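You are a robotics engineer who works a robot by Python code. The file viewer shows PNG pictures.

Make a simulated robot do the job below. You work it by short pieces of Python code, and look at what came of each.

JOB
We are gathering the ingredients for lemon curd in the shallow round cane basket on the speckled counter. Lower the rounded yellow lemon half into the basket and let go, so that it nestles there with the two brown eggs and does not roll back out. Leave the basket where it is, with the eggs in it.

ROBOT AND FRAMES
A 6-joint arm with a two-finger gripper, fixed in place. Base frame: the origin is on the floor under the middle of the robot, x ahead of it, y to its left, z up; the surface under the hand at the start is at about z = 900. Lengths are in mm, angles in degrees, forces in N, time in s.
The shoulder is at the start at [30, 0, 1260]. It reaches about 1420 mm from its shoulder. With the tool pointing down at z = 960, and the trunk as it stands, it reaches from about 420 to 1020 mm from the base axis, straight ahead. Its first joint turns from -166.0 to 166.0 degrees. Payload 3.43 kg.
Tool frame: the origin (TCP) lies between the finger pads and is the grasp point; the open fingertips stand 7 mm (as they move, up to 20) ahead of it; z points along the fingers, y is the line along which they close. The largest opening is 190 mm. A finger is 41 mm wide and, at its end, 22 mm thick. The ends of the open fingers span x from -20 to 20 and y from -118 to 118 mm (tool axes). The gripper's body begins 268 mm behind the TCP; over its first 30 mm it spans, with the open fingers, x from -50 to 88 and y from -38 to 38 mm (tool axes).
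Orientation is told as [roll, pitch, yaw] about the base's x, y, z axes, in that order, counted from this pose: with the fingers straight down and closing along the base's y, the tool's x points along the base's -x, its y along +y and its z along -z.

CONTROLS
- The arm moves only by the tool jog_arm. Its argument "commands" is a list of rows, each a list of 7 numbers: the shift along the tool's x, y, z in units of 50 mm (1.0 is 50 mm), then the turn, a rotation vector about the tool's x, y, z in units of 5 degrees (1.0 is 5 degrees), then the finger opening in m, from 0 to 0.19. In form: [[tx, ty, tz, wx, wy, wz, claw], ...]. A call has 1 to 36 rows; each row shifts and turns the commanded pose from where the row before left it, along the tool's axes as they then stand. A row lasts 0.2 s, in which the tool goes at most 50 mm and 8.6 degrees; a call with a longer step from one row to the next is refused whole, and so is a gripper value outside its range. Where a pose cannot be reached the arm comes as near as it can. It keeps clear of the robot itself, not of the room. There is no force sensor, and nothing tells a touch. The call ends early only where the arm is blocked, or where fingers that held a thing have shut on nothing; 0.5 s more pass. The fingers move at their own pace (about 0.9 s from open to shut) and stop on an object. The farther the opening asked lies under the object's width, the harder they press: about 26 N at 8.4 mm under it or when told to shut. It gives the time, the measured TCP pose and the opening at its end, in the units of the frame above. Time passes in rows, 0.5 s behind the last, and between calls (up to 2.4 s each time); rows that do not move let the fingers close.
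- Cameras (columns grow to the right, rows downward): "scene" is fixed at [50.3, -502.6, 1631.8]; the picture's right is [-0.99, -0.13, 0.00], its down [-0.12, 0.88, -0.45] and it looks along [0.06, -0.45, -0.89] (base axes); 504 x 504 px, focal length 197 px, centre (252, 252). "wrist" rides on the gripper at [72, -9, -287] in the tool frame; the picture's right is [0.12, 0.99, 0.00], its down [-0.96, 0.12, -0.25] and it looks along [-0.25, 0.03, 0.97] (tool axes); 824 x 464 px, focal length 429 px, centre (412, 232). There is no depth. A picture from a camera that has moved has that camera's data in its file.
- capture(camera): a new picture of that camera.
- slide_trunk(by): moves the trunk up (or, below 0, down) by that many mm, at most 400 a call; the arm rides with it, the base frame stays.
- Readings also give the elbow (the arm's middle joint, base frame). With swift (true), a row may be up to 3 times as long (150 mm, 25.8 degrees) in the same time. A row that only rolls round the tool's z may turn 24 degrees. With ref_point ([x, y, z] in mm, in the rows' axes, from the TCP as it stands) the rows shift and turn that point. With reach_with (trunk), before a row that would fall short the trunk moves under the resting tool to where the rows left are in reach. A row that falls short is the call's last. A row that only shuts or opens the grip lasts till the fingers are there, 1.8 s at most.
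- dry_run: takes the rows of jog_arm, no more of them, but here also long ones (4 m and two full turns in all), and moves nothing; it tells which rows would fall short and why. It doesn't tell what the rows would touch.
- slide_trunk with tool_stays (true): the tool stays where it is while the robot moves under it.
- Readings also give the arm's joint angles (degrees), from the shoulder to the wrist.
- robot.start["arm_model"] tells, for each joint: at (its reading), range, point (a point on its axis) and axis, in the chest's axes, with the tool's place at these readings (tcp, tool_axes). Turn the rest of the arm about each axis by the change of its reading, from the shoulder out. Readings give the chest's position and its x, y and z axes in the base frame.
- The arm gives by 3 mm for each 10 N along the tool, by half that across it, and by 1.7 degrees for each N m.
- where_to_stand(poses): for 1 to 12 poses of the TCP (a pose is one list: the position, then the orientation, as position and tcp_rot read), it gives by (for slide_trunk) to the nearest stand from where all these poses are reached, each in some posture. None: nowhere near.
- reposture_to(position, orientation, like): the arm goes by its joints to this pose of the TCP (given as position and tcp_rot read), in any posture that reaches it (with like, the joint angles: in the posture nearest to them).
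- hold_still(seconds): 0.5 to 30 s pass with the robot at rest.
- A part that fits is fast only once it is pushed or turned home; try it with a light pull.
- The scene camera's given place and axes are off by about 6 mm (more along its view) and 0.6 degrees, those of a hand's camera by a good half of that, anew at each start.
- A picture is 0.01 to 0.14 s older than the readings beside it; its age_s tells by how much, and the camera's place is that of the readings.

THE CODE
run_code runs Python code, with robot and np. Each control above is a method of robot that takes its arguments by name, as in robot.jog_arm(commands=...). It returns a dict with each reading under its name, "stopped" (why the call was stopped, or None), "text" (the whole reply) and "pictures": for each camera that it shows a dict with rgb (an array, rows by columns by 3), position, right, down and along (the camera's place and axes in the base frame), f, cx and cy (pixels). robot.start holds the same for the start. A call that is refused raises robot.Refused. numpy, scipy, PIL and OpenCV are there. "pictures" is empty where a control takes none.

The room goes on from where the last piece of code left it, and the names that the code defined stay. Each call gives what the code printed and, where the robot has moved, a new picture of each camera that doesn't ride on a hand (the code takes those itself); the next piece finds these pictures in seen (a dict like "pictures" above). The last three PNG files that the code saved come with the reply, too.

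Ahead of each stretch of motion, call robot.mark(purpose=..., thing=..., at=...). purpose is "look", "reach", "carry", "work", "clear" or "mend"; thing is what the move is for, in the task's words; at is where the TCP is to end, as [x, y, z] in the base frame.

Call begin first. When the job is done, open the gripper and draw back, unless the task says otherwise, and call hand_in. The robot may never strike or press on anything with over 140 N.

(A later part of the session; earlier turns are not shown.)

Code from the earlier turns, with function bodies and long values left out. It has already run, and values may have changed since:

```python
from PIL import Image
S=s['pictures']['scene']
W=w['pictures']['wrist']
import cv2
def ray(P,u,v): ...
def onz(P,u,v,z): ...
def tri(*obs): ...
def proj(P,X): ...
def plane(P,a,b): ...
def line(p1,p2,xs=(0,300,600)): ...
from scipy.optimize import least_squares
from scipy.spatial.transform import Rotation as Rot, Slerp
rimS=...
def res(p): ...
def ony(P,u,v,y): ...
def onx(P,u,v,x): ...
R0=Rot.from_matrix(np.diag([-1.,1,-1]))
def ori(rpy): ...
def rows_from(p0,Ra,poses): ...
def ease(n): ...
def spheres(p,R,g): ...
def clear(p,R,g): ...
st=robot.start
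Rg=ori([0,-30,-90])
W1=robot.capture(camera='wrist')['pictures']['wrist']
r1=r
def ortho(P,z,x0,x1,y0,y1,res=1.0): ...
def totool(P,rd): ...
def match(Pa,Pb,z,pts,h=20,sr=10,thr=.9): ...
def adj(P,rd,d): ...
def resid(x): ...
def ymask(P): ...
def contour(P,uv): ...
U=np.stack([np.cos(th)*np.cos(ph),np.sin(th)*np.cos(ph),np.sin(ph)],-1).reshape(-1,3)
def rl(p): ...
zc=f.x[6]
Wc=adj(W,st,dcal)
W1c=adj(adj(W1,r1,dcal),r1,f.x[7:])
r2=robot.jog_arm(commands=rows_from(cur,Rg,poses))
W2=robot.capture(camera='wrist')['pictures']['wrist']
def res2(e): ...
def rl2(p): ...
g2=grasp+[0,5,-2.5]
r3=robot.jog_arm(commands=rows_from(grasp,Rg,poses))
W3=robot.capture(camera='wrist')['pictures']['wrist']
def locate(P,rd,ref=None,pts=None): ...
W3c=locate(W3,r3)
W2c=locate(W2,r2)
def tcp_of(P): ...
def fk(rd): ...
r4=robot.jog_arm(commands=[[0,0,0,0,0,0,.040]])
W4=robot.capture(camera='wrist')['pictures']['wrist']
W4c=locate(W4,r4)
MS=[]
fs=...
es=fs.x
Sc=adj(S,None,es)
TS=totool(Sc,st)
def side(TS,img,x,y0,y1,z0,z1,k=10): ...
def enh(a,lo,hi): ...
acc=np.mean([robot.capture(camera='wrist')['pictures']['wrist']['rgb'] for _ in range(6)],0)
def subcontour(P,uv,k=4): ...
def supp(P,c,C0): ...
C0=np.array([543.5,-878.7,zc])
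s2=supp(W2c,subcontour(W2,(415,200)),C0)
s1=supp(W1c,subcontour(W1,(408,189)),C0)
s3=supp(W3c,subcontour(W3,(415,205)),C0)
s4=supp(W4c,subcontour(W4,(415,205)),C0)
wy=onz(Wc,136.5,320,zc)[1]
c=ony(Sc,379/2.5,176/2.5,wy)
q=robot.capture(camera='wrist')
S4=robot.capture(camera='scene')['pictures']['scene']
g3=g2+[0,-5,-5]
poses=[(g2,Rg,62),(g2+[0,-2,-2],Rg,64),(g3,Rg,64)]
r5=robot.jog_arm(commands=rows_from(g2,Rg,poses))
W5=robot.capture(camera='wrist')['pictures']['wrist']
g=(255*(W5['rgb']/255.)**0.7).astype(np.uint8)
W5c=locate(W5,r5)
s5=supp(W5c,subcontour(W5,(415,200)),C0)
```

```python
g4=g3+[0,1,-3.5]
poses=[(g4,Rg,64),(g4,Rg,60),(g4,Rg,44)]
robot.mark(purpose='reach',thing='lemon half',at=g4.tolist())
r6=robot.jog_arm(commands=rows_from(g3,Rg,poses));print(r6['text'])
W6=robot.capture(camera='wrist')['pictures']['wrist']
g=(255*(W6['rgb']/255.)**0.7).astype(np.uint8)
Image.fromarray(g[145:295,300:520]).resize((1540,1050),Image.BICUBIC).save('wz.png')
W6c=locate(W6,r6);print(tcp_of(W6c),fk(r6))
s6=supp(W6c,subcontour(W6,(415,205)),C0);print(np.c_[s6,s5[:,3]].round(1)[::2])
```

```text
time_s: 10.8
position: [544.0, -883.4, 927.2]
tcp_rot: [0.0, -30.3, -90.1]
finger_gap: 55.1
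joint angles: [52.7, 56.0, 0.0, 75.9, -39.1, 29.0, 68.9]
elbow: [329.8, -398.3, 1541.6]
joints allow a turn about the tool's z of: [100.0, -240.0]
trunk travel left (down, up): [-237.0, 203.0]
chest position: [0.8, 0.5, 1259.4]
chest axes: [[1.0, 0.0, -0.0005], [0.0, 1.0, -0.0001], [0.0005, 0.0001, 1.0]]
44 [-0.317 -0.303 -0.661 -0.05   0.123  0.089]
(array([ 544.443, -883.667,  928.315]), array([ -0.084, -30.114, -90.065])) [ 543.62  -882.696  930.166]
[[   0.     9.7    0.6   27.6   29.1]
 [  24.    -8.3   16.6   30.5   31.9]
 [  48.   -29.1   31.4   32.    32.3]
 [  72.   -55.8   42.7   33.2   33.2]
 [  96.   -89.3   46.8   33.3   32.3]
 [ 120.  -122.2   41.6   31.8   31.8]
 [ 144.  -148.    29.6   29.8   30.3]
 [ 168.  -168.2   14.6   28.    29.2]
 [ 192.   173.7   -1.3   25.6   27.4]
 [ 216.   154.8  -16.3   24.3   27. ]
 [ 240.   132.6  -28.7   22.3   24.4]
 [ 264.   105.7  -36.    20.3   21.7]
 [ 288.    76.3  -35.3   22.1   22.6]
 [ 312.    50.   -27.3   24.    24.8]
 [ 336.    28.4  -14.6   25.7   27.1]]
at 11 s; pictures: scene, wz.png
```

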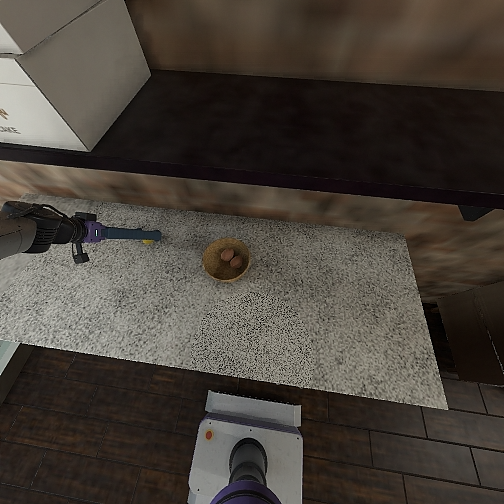

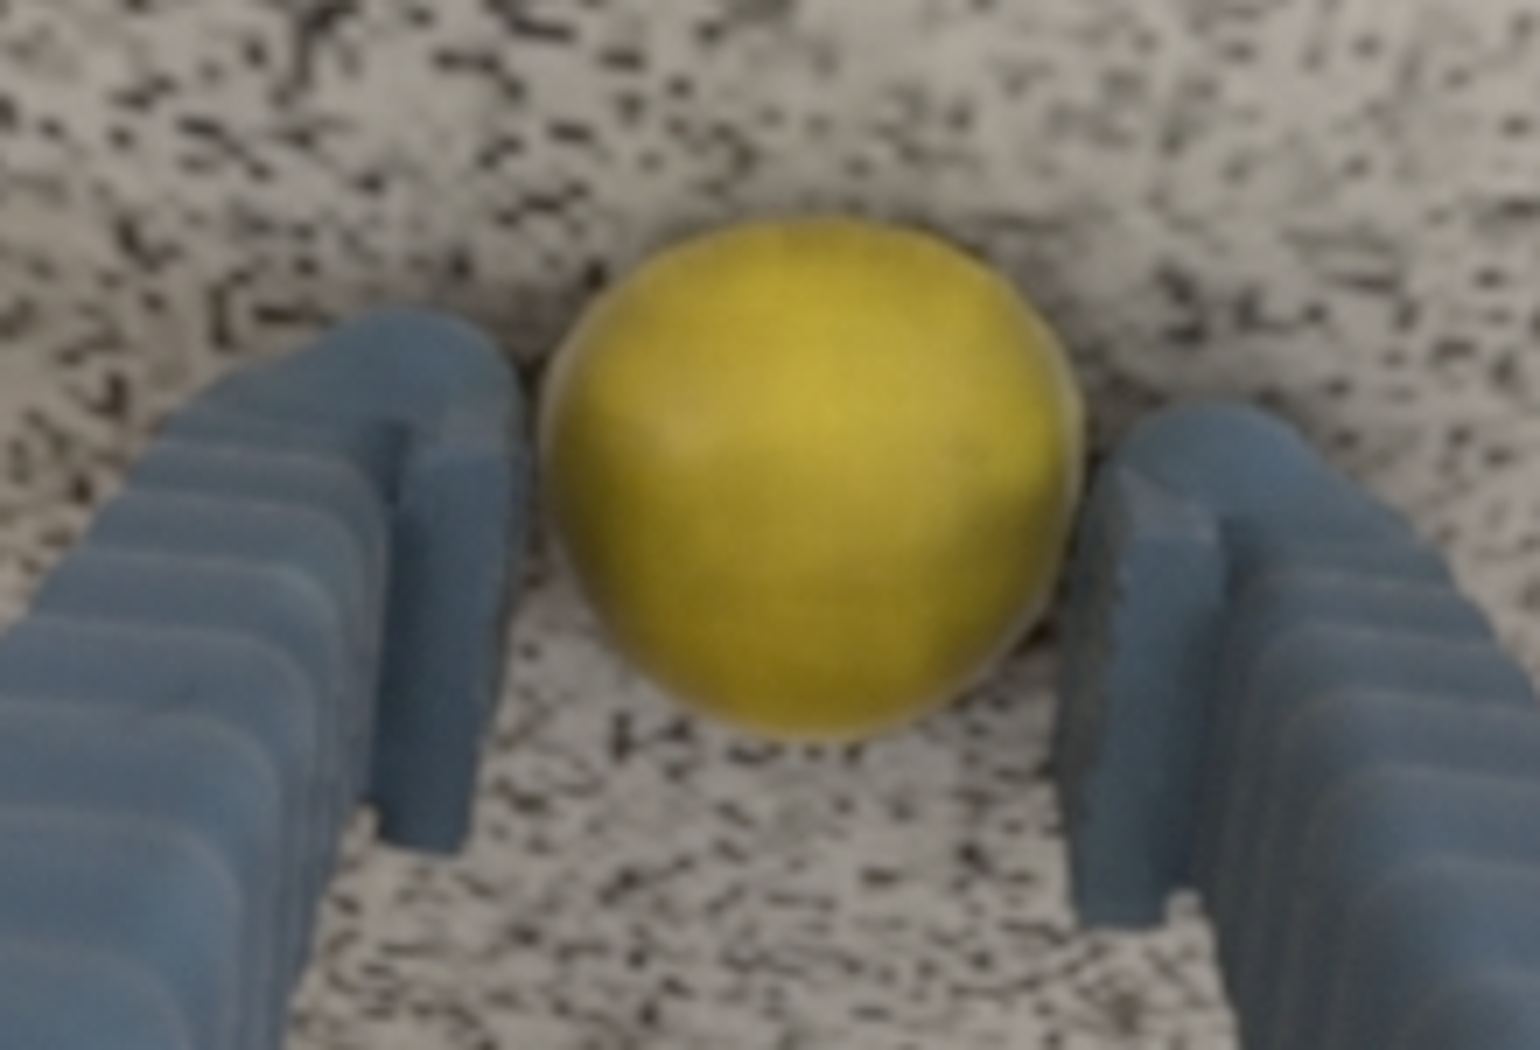

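```python
rimW=np.array([(243,0),(175,100),(128,180),(103,330),(103,480),(135,620),(215,760),(320,885),(450,968),(560,1005),(720,1023),(870,992),(1000,925),(1110,815),(1180,690),(1220,560),(1222,400),(1195,250),(1125,100),(1055,5)])/7+[215,0]
rimW1=np.array([(2,432),(60,520),(125,605),(168,735),(168,830),(100,935),(30,970)])/5
def res(p):
    r=[]
    for P,pts,wt in((Wc,rimW,1),(Sc,rimS,.4),(W1c,rimW1[:5],1)):
        for u,v in pts:
            X=onz(P,u,v,p[2]); r.append(wt*(np.hypot(X[0]-p[0],X[1]-p[1])-p[3]))
    return r
fb=least_squares(res,[190,-800,960,95]);print('rim',fb.x,np.round(fb.fun,1));B=fb.x
print('inner rim r',[round(np.linalg.norm(onz(W1c,u/5,v/5,B[2])[:2]-B[:2]),1) for u,v in[(2,500),(70,595),(115,720),(120,840)]])
print('outer profile bound')
sil=np.array([(10,103),(70,155),(140,250),(210,360),(265,460),(293,560),(290,650),(250,745),(200,815)])/5
for z in range(908,975,6):
    print(z,[round(np.linalg.norm(onz(W1c,u,v,z)[:2]-B[:2])) for u,v in sil])
E1=tri((Sc,120+860/8,200+438/8),(Wc,215+516/7,500/7))[0];E2=tri((Sc,120+931/8,200+495/8),(Wc,215+694/7,264/7))[0];print(E1,E2)
def top(P,z,k=5):
    X,Y=np.meshgrid(np.arange(70,300,1/k),np.arange(-690,-920,-1/k))
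    uv=proj(P,np.stack([X,Y,np.full_like(X,z)],-1)).astype(np.float32)-.5
    o=cv2.remap((255*(P['rgb']/255.)**.6).astype(np.uint8),uv[...,0],uv[...,1],cv2.INTER_CUBIC).copy()
    for x in range(80,300,20):
        cv2.putText(o,str(x),((x-70)*k,14),0,.5,(255,255,0),1)
        for y in range(-700,-920,-20):
            cv2.circle(o,((x-70)*k,(-690-y)*k),2,(0,0,255),-1);cv2.putText(o,str(y),(0,(-690-y)*k),0,.5,(255,255,0),1)
    return o
o=top(Wc,933);cv2.circle(o,(int((B[0]-70)*5),int((-690-B[1])*5)),6,(255,0,0),-1)
for rr in(60,70,84):cv2.circle(o,(int((B[0]-70)*5),int((-690-B[1])*5)),rr*5,(255,0,0),1)
Image.fromarray(o).save('top.png')
```

```text
rim [ 184.746 -800.075  977.27    89.423] [-0.9 -1.1  0.5 -0.5  0.2  1.   0.1  1.   0.6  0.   0.2 -0.1  0.1 -0.2
 -0.5 -0.1 -0.8 -0.3 -0.1  0.4 -0.9 -0.3 -0.1  0.2  0.3  0.  -0.9 -0.3
  0.7  1.7  2.6  1.8  0.4 -0.5 -0.9 -0.4 -1.3  0.9  0.2 -0.3]
inner rim r [np.float64(81.9), np.float64(83.2), np.float64(82.7), np.float64(83.6)]
outer profile bound
908 [54, 55, 54, 56, 61, 67, 75, 88, 104]
914 [61, 62, 60, 61, 65, 70, 75, 86, 99]
920 [67, 68, 67, 67, 69, 72, 76, 84, 95]
926 [74, 75, 73, 72, 74, 76, 78, 83, 92]
932 [80, 81, 79, 78, 79, 79, 80, 82, 89]
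938 [86, 87, 86, 84, 84, 84, 82, 82, 87]
944 [93, 94, 92, 90, 90, 88, 86, 83, 85]
950 [99, 100, 98, 96, 95, 93, 89, 85, 85]
956 [105, 107, 105, 103, 101, 98, 93, 88, 85]
962 [112, 113, 111, 109, 107, 103, 98, 91, 87]
968 [118, 119, 117, 115, 113, 109, 103, 94, 88]
974 [125, 126, 124, 121, 119, 115, 108, 98, 91]
[ 192.3 -834.6  935.2] [ 151.7 -805.7  941.3]
at 11 s; pictures: top.png
```

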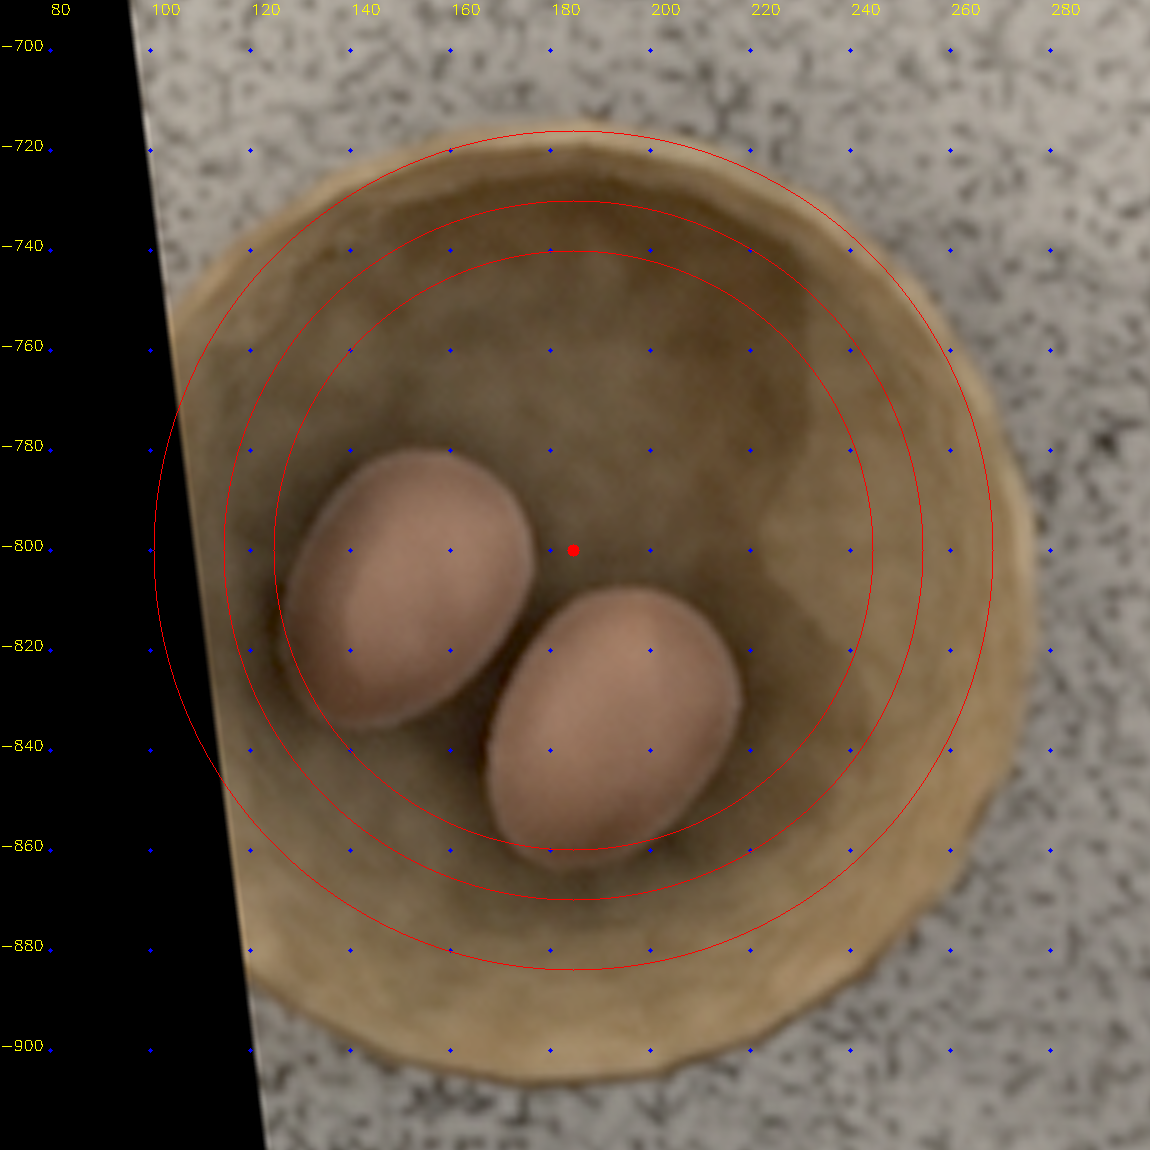

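```python
S6=adj(robot.capture(camera='scene')['pictures']['scene'],None,es)
p6,e6=tcp_of(W6c);R6=ori(e6)
wc=p6-415*R6.apply([0,0,1]);el=np.array(r6['elbow'])
k=8;g=np.array(Image.fromarray((255*(S6['rgb']/255.)**0.5).astype(np.uint8)[170:290,0:180]).resize((180*k,120*k),Image.BICUBIC))
def dot(X,c=(255,0,0),r=3):
    u=(proj(S6,X)-[0,170])*k;cv2.circle(g,(int(u[0]),int(u[1])),r,c,-1)
for zt in(0,-100,-200,-268,-300,-345,-380,-415,-450,-480):
    dot(p6+R6.apply([0,0,zt]),(255,255,0),4)
    for xt in(-80,-60,-40,-20,20,40,60,80): dot(p6+R6.apply([xt,0,zt]),r=2)
dot(wc,(0,255,0),7)
for a in np.linspace(0,.3,7): dot(wc+(el-wc)*a,(0,255,255))
Image.fromarray(g).save('sz.png')
T6=totool(W6c,dict(position=p6,tcp_rot=e6))
print('left finger outer edge, on x=+15 plane')
for px in[(320,348),(210,385),(160,420),(95,535),(30,615)]:
    print(px,onx(T6,px[0]/7+300,px[1]/7+145,15).round(),onx(T6,px[0]/7+300,px[1]/7+145,17).round())
Image.fromarray((255*(W6['rgb']/255.)**0.7).astype(np.uint8)).resize((1648,928),Image.LANCZOS).save('w.png')
```

```text
left finger outer edge, on x=+15 plane
(320, 348) [ 15. -52.  19.] [ 17. -50.   8.]
(210, 385) [ 15. -58.  -7.] [ 17. -57. -17.]
(160, 420) [ 15. -59. -26.] [ 17. -58. -35.]
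(95, 535) [ 15. -55. -69.] [ 17. -54. -77.]
(30, 615) [ 15. -55. -93.] [  17.  -53. -100.]
at 11 s; pictures: sz.png, w.png
```

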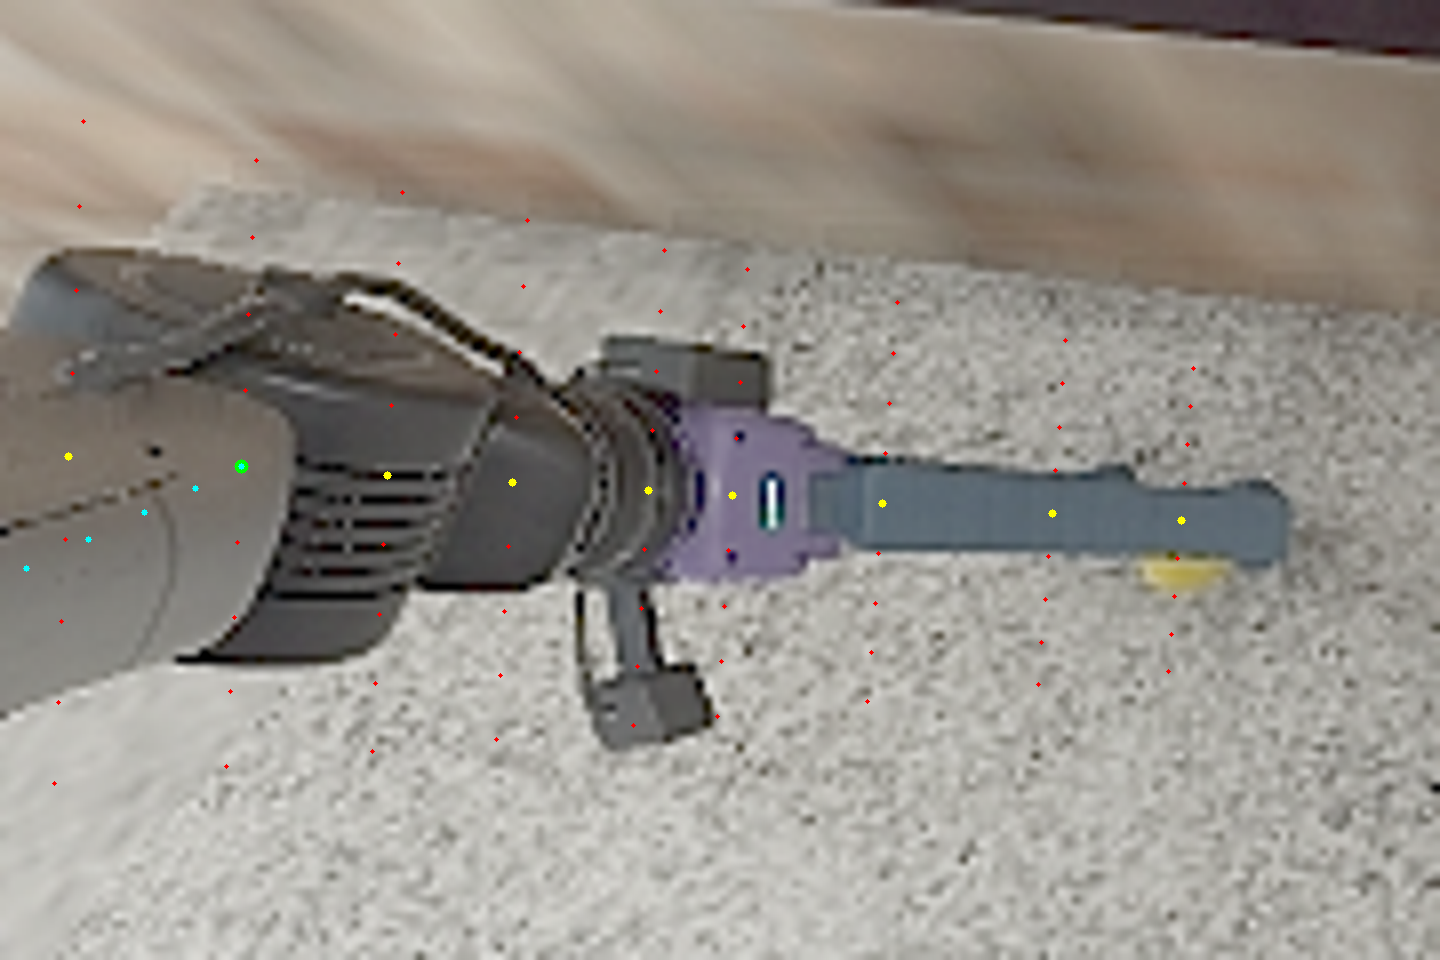

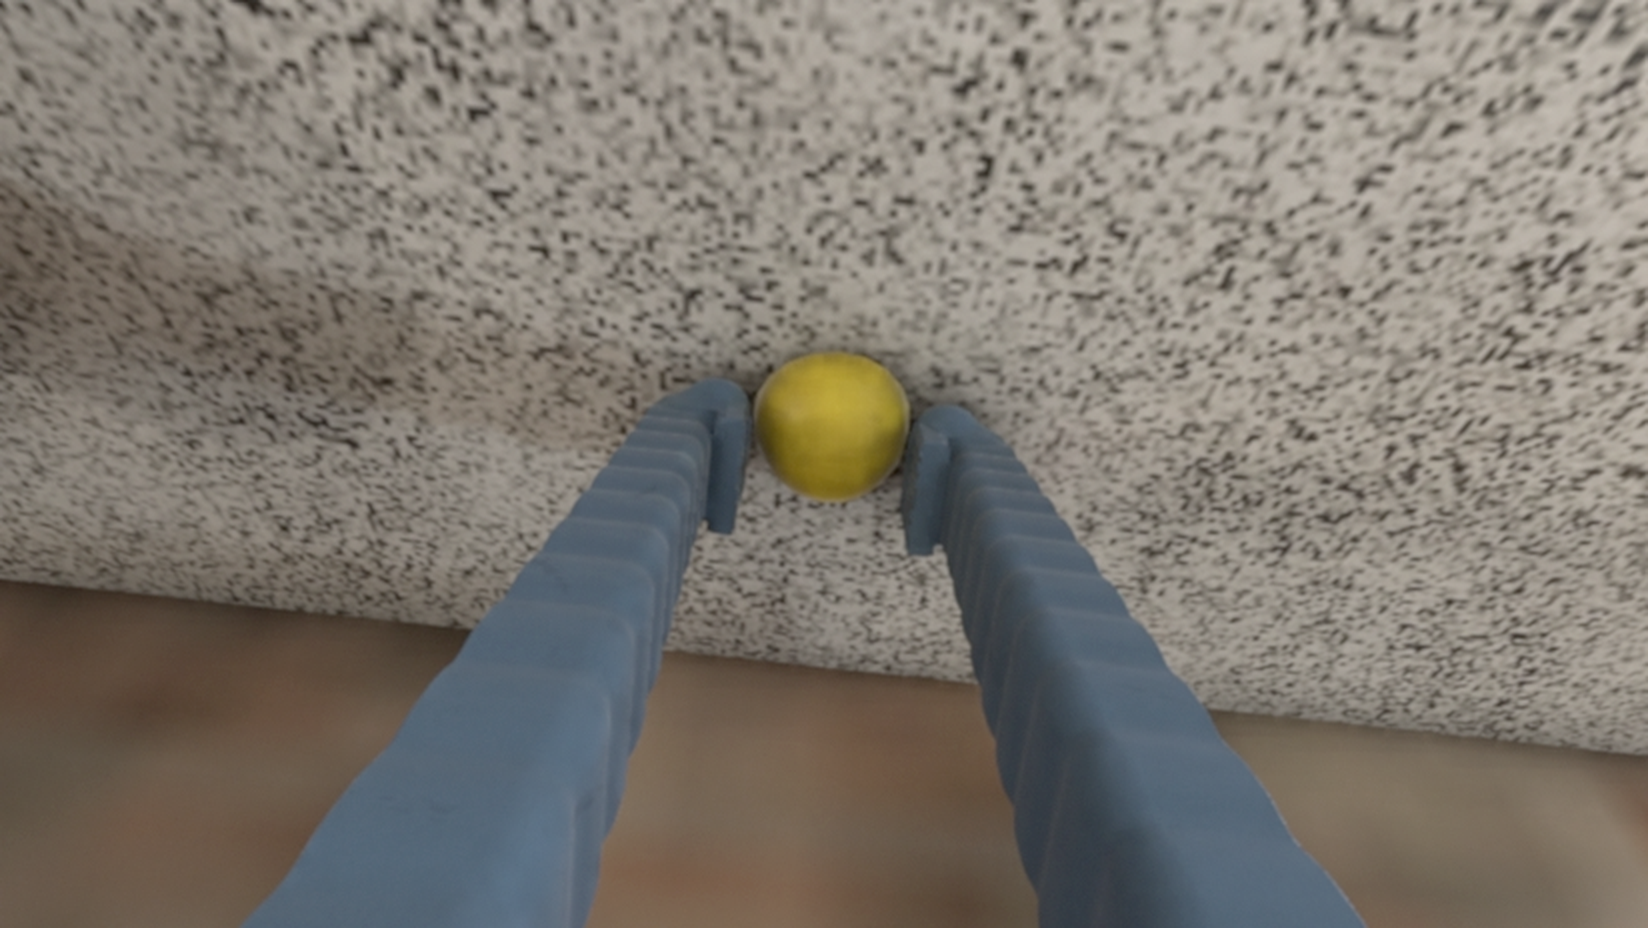

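```python
from scipy.optimize import minimize
from scipy.spatial import cKDTree
prof=np.array([(0,914),(42,914),(51,916),(58,920),(65,926),(71,932),(75,938),(77,944),(79,950),(81,962),(83,977)],float)
tt=np.linspace(0,len(prof)-1,600);PD=np.c_[np.interp(tt,range(len(prof)),prof[:,0]),np.interp(tt,range(len(prof)),prof[:,1])]
PD=np.r_[PD,np.c_[np.linspace(83,90,10),np.full(10,977)]];tree=cKDTree(PD)
def dbasket(X):
    r_=np.hypot(X[:,0]-B[0],X[:,1]-B[1]);d,_=tree.query(np.c_[r_,X[:,2]])
    inside=(X[:,2]>977)|((X[:,2]>914)&(r_<np.interp(X[:,2],prof[1:,1],prof[1:,0])))
    return np.where(inside,d,-d)
eggS=[([196,-828,935],21.5),([188,-843,937],20),([156,-801,936],21.5),([146,-815,939],20)]
def degg(X): return np.min([np.linalg.norm(X-c,axis=1)-r_ for c,r_ in eggS],0)
def fingers(gap):
    P=[]
    for z,hw,yi,yo in[(19,8,8,16),(15,14,3,20),(8,19,0,20),(0,20.5,0,16),(0,14,0,26),(-10,20.5,0,10),(-10,14.5,0,30),(-28,20.5,0,8),(-20,15,8,31),(-30,15,8,30.5),(-40,15,8,29.5),(-50,15,6,29),(-60,15.5,5,28),(-80,16,2,27),(-100,16,0,26)]:
        for sx in(-1,0,1):
            for sy in(-1,1):
                for y in(yi,(yi+yo)/2,yo): P.append([sx*hw,sy*(gap/2+y),z])
    return np.array(P)
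Lt=R6.inv().apply(U[::7]*[28,29,33]+[544.5,-881.3,zc]-p6)
Lc=R6.inv().apply(np.array([544.5,-881.3,zc])-p6);print(Lc)
def ev(x,gap=65):
    p=np.array(x[:3]);R=ori(x[3:]);F=p+R.apply(fingers(gap));F0=p+R.apply(fingers(55));L=p+R.apply(Lt)
    return dict(fb=dbasket(F).min(),fb0=dbasket(F0).min(),fe=min(degg(F).min(),degg(F0).min()),lb=dbasket(L).min(),le=degg(L).min(),wy=(p-415*R.apply([0,0,1]))[1],lc=p+R.apply(Lc))
for wy in(-655,-668,-680):
  for lb in(1,):
    def cost(x):
        e=ev(x);return -min(e['fb'],e['fe']+0,e['le']+1)+abs(e['lb']-lb)+max(0,wy-e['wy'])+.03*abs(x[3])
    best=min((minimize(cost,[198,-778,940,0,-20,yw],method='Nelder-Mead',options=dict(maxfev=1500,initial_simplex=np.array([198,-778,940,0,-20,yw])+np.r_[np.zeros((1,6)),np.eye(6)*4])) for yw in(-105,-115,-125)),key=lambda o:o.fun)
    print(wy,best.x.round(1),{k:np.round(v,1) for k,v in ev(best.x).items()})
```

```text
[12.346  0.079 16.57 ]
-655 [ 198.3 -779.7  939.9    1.2  -19.9 -121.7] {'fb': np.float64(-1.7), 'fb0': np.float64(0.9), 'fe': np.float64(-1.7), 'lb': np.float64(1.0), 'le': np.float64(4.3), 'wy': np.float64(-655.0), 'lc': array([ 201.8, -774.9,  920.1])}
-668 [ 197.9 -779.5  940.4    0.4  -18.2 -121.9] {'fb': np.float64(-1.3), 'fb0': np.float64(1.4), 'fe': np.float64(-1.3), 'lb': np.float64(1.0), 'le': np.float64(4.3), 'wy': np.float64(-668.0), 'lc': array([ 201.6, -774. ,  920.8])}
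-680 [ 198.  -779.8  941.     0.1  -16.6 -123. ] {'fb': np.float64(-0.8), 'fb0': np.float64(1.9), 'fe': np.float64(-0.8), 'lb': np.float64(1.0), 'le': np.float64(4.4), 'wy': np.float64(-680.0), 'lc': array([ 202. , -773.9,  921.6])}
at 11 s; pictures: none, as the robot has not moved
```

```python
Rp=ori([0.5,-19,-122]);place=np.array([198,-779.6,941.]);zp=Rp.apply([0,0,1])
above=place-85*zp;print(above)
cur=p6+[0,0,-1.7]
def bez(Ps,t):
    Ps=[np.array(p,float) for p in Ps]
    while len(Ps)>1: Ps=[a+(b-a)*t for a,b in zip(Ps,Ps[1:])]
    return Ps[0]
ctrl=[cur,cur+[0,35,110],np.array([400,-800,1075.]),above+[40,5,30],above]
ts=np.linspace(0,1,400);pts=np.array([bez(ctrl,t) for t in ts]);sl=np.r_[0,np.cumsum(np.linalg.norm(np.diff(pts,axis=0),axis=1))]
n=16;t=np.arange(1,n+1)/n;ss=.15*t+.85*(3*t*t-2*t**3)
poses=[]
for s_ in ss:
    p=bez(ctrl,np.interp(s_*sl[-1],sl,ts));a=np.clip((s_-.08)/.92,0,1)
    R=Slerp([0,1],Rot.concatenate([Rg,Rp]))(a);poses.append((p,R,44))
    e=ev(np.r_[p,(R*R0.inv()).as_euler('xyz',degrees=True)])
    print(p.round(),round(e['wy']),round(e['lb']),round(e['fb0']),clear(p,R,55))
rows=rows_from(cur,Rg,poses)
d=robot.dry_run(commands=rows);print(d['text'],np.max(np.linalg.norm(np.array(rows)[:,:3],axis=1))*50)
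assert 'every row is in reach' in d['text'] and min(clear(p,R,55) for p,R,_ in poses)>15
robot.mark(purpose='carry',thing='lemon half',at=above.tolist())
r7=robot.jog_arm(commands=rows);print(r7['text'])
W7=robot.capture(camera='wrist')['pictures']['wrist']
Image.fromarray((255*(W7['rgb']/255.)**0.7).astype(np.uint8)).resize((1648,928),Image.LANCZOS).save('w.png')
```

```text
[ 212.035 -755.74  1021.366]
[ 544. -881.  934.] -674 -312 -337 26
[ 542. -876.  948.] -669 -307 -333 17
[ 536. -868.  967.] -663 -297 -324 5
[ 523. -858.  988.] -657 -281 -301 -3
[ 502. -846. 1008.] -651 203 176 -1
[ 475. -833. 1025.] -645 178 154 3
[ 444. -820. 1037.] -640 148 130 -2
[ 410. -807. 1045.] -636 118 103 -2
[ 375. -795. 1049.] -632 90 79 1
[ 340. -784. 1050.] -630 66 60 4
[ 308. -774. 1048.] -629 49 50 7
[ 278. -766. 1044.] -630 43 46 12
[ 253. -760. 1039.] -631 39 43 23
[ 232. -757. 1032.] -633 35 35 31
[ 219. -755. 1026.] -637 32 29 36
[ 212. -756. 1021.] -639 28 26 38
every row is in reach 37.250861110695034
Traceback (most recent call last):
  File "code22", line 20, in <module>
    assert 'every row is in reach' in d['text'] and min(clear(p,R,55) for p,R,_ in poses)>15
           ^^^^^^^^^^^^^^^^^^^^^^^^^^^^^^^^^^^^^^^^^^^^^^^^^^^^^^^^^^^^^^^^^^^^^^^^^^^^^^^^^
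AssertionError
at 11 s; pictures: scene
```

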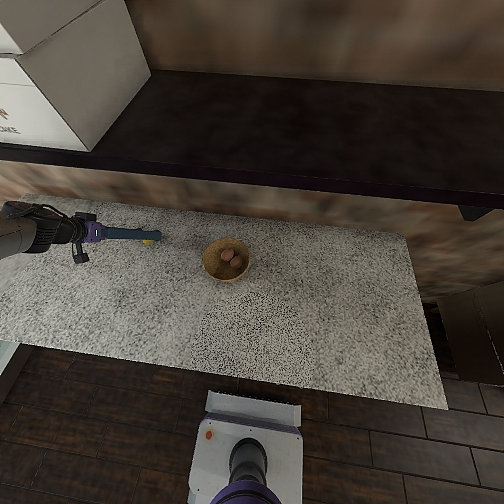

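```python
def clear(p,R,g):
    return round(min(np.hypot(max(c[1]+750,0),max(1380-c[2],0))-r for c,r in spheres(np.array(p),R,g)))
cl=[clear(p,R,55) for p,R,_ in poses];print(cl)
assert min(cl)>25
robot.mark(purpose='carry',thing='lemon half',at=above.tolist())
r7=robot.jog_arm(commands=rows);print(r7['text'])
W7=robot.capture(camera='wrist')['pictures']['wrist']
Image.fromarray((255*(W7['rgb']/255.)**0.7).astype(np.uint8)).resize((1648,928),Image.LANCZOS).save('w.png')
```

```text
[50, 44, 36, 32, 34, 33, 31, 33, 37, 40, 42, 43, 44, 43, 43, 42]
time_s: 11.8
position: [539.4, -875.3, 952.1]
tcp_rot: [0.3, -30.1, -90.5]
finger_gap: 43.7
joint angles: [52.7, 53.5, 0.0, 77.8, -38.2, 29.2, 68.2]
elbow: [323.1, -386.1, 1562.6]
joints allow a turn about the tool's z of: [100.0, -240.0]
trunk travel left (down, up): [-237.0, 203.0]
chest position: [1.4, 0.1, 1259.3]
chest axes: [[1.0, 0.0, -0.001], [0.0, 1.0, 0.0003], [0.001, -0.0003, 1.0]]
stopped in row 3: the held thing left the tool; the commanded pose is now the measured one
at 12 s; pictures: scene, w.png
```

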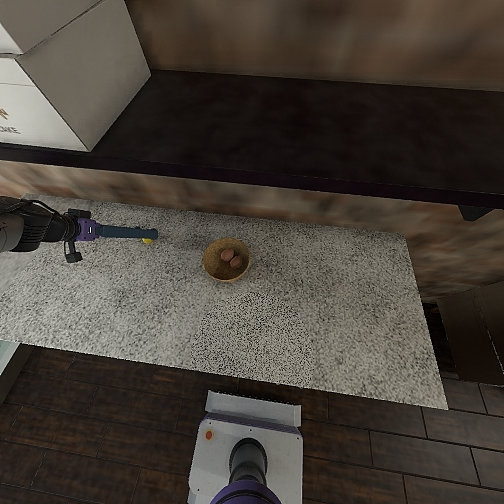

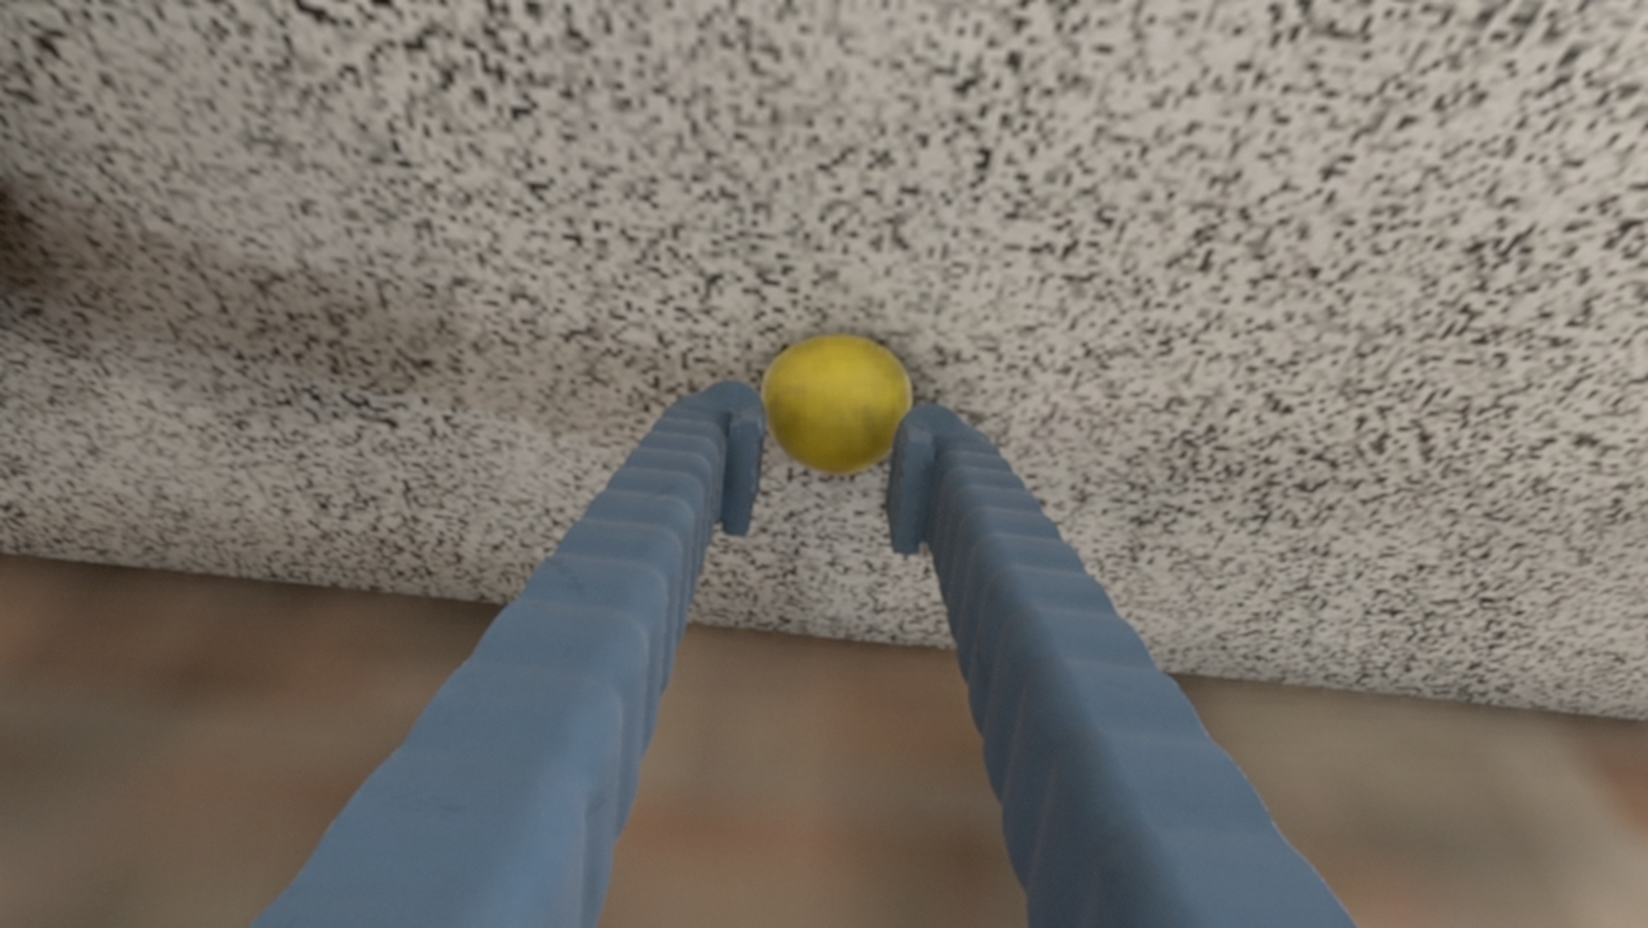

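```python
W7c=locate(W7,r7);p7,e7=tcp_of(W7c);print(p7,e7,fk(r7))
def shift(s):
    N=np.c_[np.cos(np.radians(s[:,1]))*np.cos(np.radians(s[:,2])),np.sin(np.radians(s[:,1]))*np.cos(np.radians(s[:,2]))]
    return np.linalg.lstsq(np.c_[N,np.ones(len(N))],s[:,3]-s2[:,3],rcond=None)[0]
s7=supp(W7c,subcontour(W7,(418,200)),C0)
for s_ in(s1,s3,s4,s5,s6,s7): print(shift(s_))
print(np.c_[s7,s2[:,3]].round(1)[::2])
# joint fit of camera offset over all views
views=[(Wc,st),(W1c,r1),(W2c,r2),(W3c,r3),(W4c,r4),(W5c,r5),(W6c,r6),(W7c,r7)]
raw=[W,W1,W2,W3,W4,W5,W6,W7]
for (P,rd),Pn in zip(views,raw):
    R=ori(rd['tcp_rot']);v=tcp_of(P)[0]
    print(np.array(rd['position'])-v,Pn['position']-R.apply([72,-9,-287])-v,fk(rd)-v)
tiles=[(255*(P['rgb']/255.)**0.7).astype(np.uint8)[150:290,335:495] for P in(W2,W3,W4,W5,W6,W7)]
Image.fromarray(np.vstack([np.hstack(tiles[:3]),np.hstack(tiles[3:])])).resize((1680,980),Image.BICUBIC).save('wz.png')
```

```text
48 [-0.648 -0.833 -0.25  -0.033  0.101  0.02 ]
[ 540.718 -875.277  952.081] [  0.316 -30.057 -90.396] [ 540.045 -874.902  954.56 ]
[-0.68   0.279  0.193]
[ 0.752  0.317 -0.815]
[ 0.381 -0.556 -1.363]
[ 0.748 -1.214 -0.289]
[ 1.15  -2.401 -1.188]
[-1.401 -2.919 -0.65 ]
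[[   0.     9.6    1.    26.2   29.2]
 [  24.    -9.2   16.2   27.    30.7]
 [  48.   -30.2   30.7   31.4   32.7]
 [  72.   -56.9   41.4   33.8   31.5]
 [  96.   -89.7   44.9   33.9   31.8]
 [ 120.  -121.6   39.7   33.4   32.2]
 [ 144.  -147.2   28.2   32.4   30.5]
 [ 168.  -167.7   13.6   30.4   29.6]
 [ 192.   173.6   -1.7   29.2   28.9]
 [ 216.   154.2  -16.1   27.2   28. ]
 [ 240.   131.8  -28.    24.4   25.4]
 [ 264.   105.1  -35.    20.2   23.8]
 [ 288.    76.2  -34.1   20.7   23.9]
 [ 312.    50.3  -26.1   22.9   25.7]
 [ 336.    28.6  -13.7   24.6   26.7]]
[0. 0. 0.] [-0.001 -1.1    0.075] [ 0.324 -0.346  1.658]
[-0.725 -0.061 -0.778] [-0.185 -0.263  0.806] [-2.4    0.083  0.643]
[ 0.114  0.419 -1.037] [-0.266  0.907 -0.872] [-0.977  1.154  1.535]
[-1.641  0.484 -0.073] [-1.081 -0.625 -0.063] [-1.103  0.932  1.783]
[-0.999 -0.342 -1.657] [-0.88  -0.634 -0.247] [-1.727  0.556  1.059]
[-1.072  0.82  -0.458] [-0.353  0.519 -0.561] [-1.095  0.833  1.849]
[-0.443  0.267 -1.115] [-0.504 -0.713  0.016] [-0.822  0.97   1.851]
[-1.318 -0.023  0.019] [-0.715  0.294 -0.327] [-0.673  0.375  2.479]
at 12 s; pictures: wz.png
```

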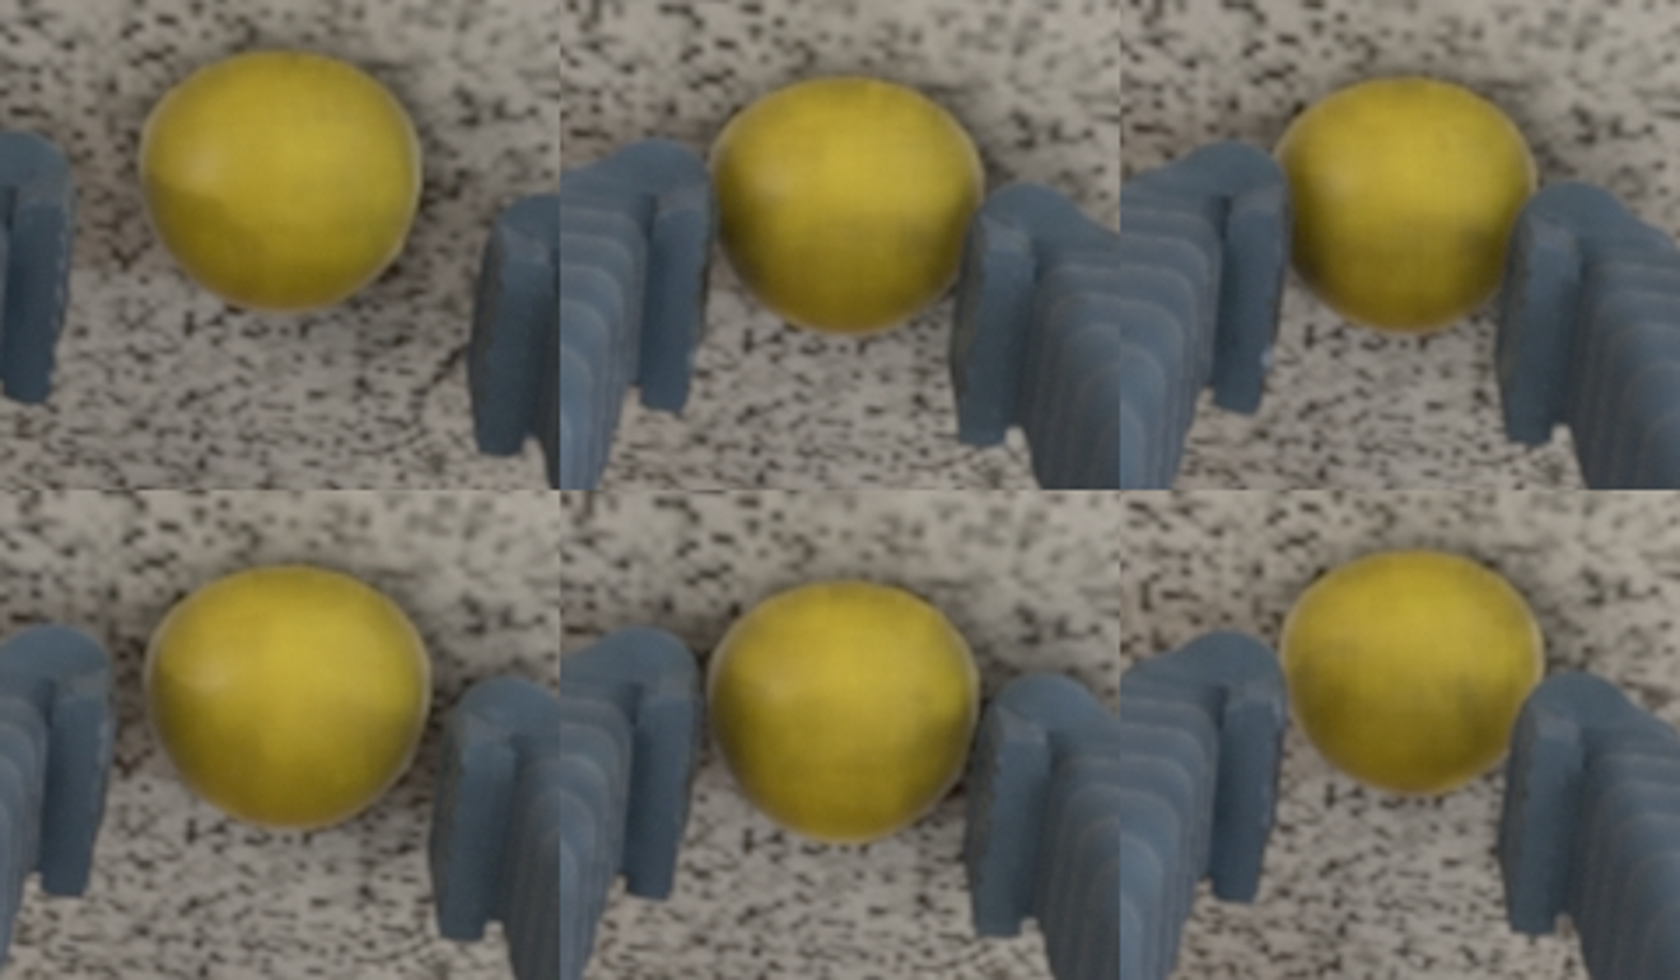

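```python
g5=np.array([542.3,-894.0,924.5])
R7=ori(e7)
poses=[(p7+(g5-p7)*a,Slerp([0,1],Rot.concatenate([R7,Rg]))(a),68) for a in(.03,.25,.6,.85,.95,1)]
robot.mark(purpose='mend',thing='lemon half',at=g5.tolist())
r8=robot.jog_arm(commands=rows_from(p7,R7,poses));print(r8['text'])
W8=robot.capture(camera='wrist')['pictures']['wrist']
g=(255*(W8['rgb']/255.)**0.7).astype(np.uint8)
Image.fromarray(g[145:295,300:520]).resize((1540,1050),Image.BICUBIC).save('wz.png')
W8c=locate(W8,r8);p8,e8=tcp_of(W8c);print(p8,e8,fk(r8))
s8=supp(W8c,subcontour(W8,(415,200)),C0);print(shift(s8))
```

```text
time_s: 13.4
position: [542.3, -893.5, 924.3]
tcp_rot: [0.2, -30.1, -90.5]
finger_gap: 68.3
joint angles: [53.3, 56.8, 0.0, 74.4, -37.8, 29.2, 67.3]
elbow: [329.8, -398.6, 1534.4]
joints allow a turn about the tool's z of: [100.0, -240.0]
trunk travel left (down, up): [-237.0, 203.0]
chest position: [1.0, 0.4, 1259.4]
chest axes: [[1.0, 0.0, -0.0007], [0.0, 1.0, 0.0001], [0.0007, -0.0001, 1.0]]
39 [ 0.246 -0.129 -0.402  0.003  0.081  0.037]
[ 543.417 -893.453  925.373] [  0.195 -30.008 -90.37 ] [ 541.66  -893.011  926.828]
[-0.807 -3.697  0.319]
at 13 s; pictures: scene, wz.png
```

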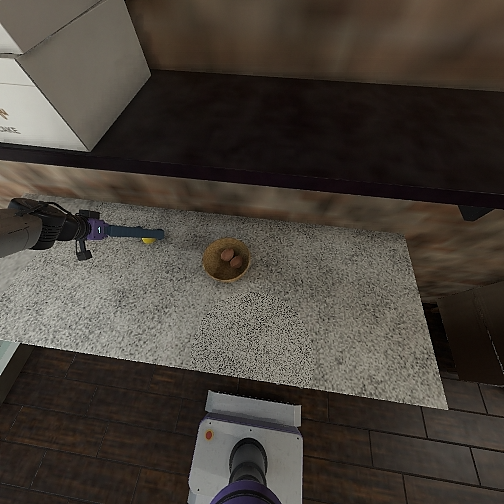

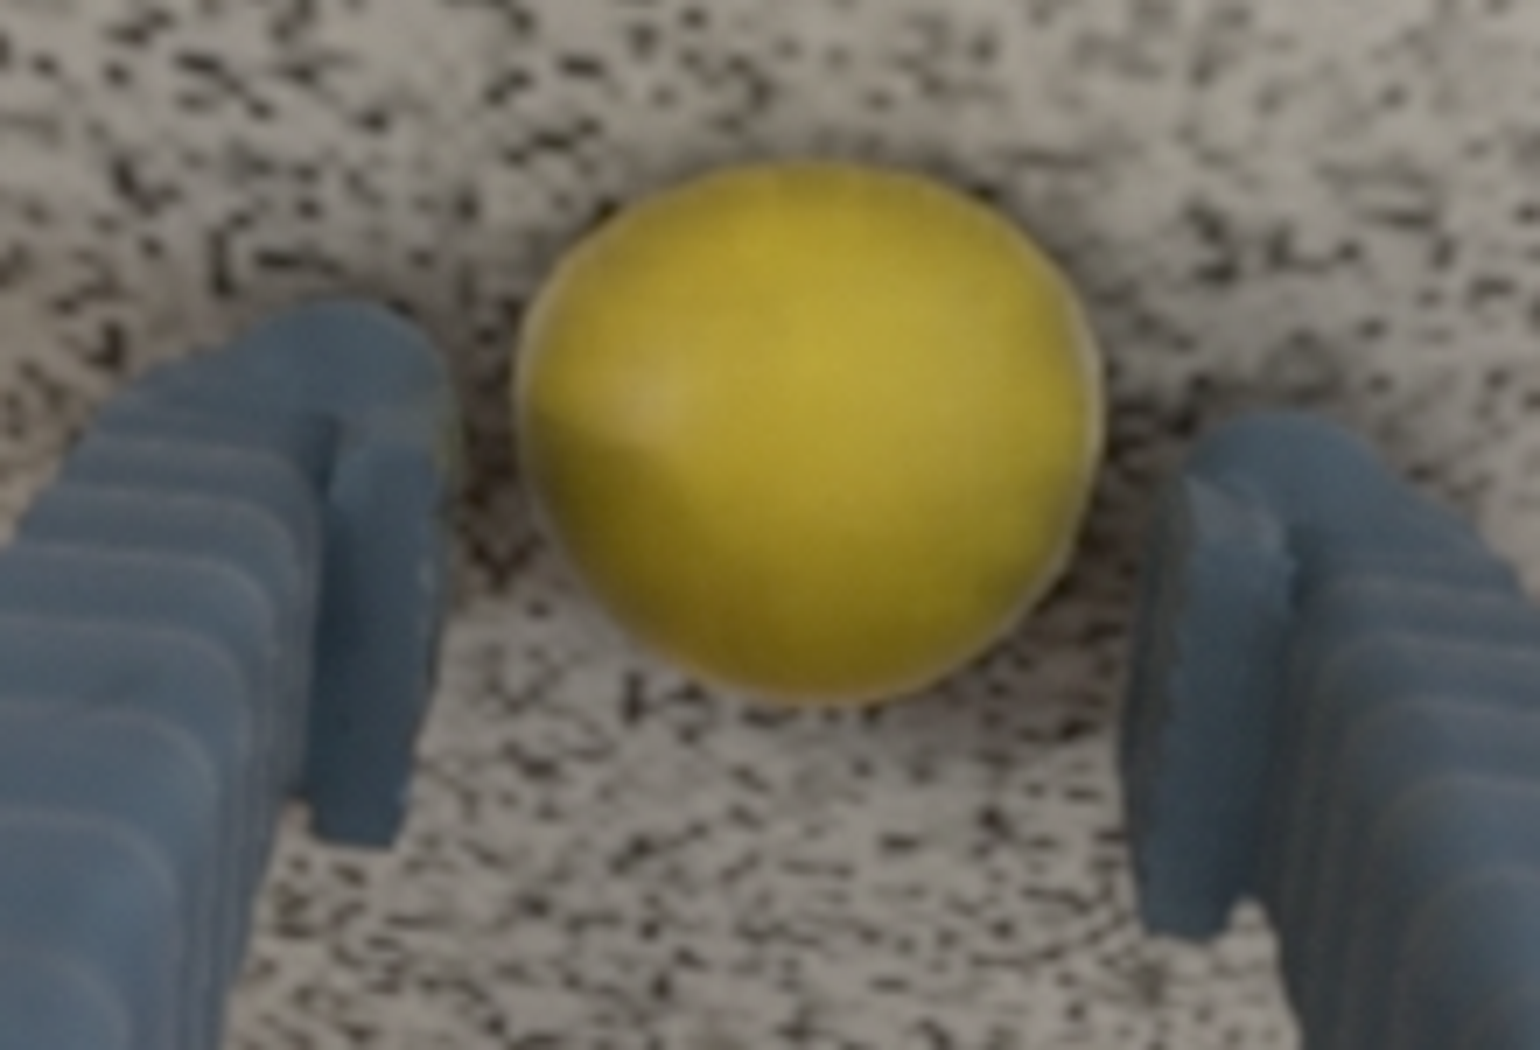

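```python
g6=g5+[0,2,-6]
poses=[(g5+(g6-g5)*.55,Rg,68),(g6,Rg,68)]
robot.mark(purpose='mend',thing='lemon half',at=g6.tolist())
r9=robot.jog_arm(commands=rows_from(g5,Rg,poses));print(r9['text'])
W9=robot.capture(camera='wrist')['pictures']['wrist']
g=(255*(W9['rgb']/255.)**0.7).astype(np.uint8)
Image.fromarray(g[145:295,300:520]).resize((1540,1050),Image.BICUBIC).save('wz.png')
W9c=locate(W9,r9);p9,e9=tcp_of(W9c);print(p9,e9,fk(r9),p9-p8,fk(r9)-fk(r8))
```

```text
time_s: 14.0
position: [542.1, -893.3, 924.0]
tcp_rot: [0.0, -30.6, -90.2]
finger_gap: 68.3
joint angles: [53.2, 56.8, 0.0, 74.7, -38.9, 28.9, 68.2]
elbow: [332.6, -404.7, 1534.7]
joints allow a turn about the tool's z of: [100.0, -240.0]
trunk travel left (down, up): [-237.0, 203.0]
chest position: [0.2, 1.0, 1259.3]
chest axes: [[1.0, 0.0, -0.0003], [0.0, 1.0, -0.0003], [0.0003, 0.0003, 1.0]]
40 [-0.272 -0.699 -1.116 -0.013  0.053 -0.008]
[ 543.183 -893.31   925.008] [  0.102 -30.334 -90.202] [ 541.171 -892.903  926.801] [-0.234  0.143 -0.364] [-0.489  0.108 -0.027]
at 14 s; pictures: scene, wz.png
```

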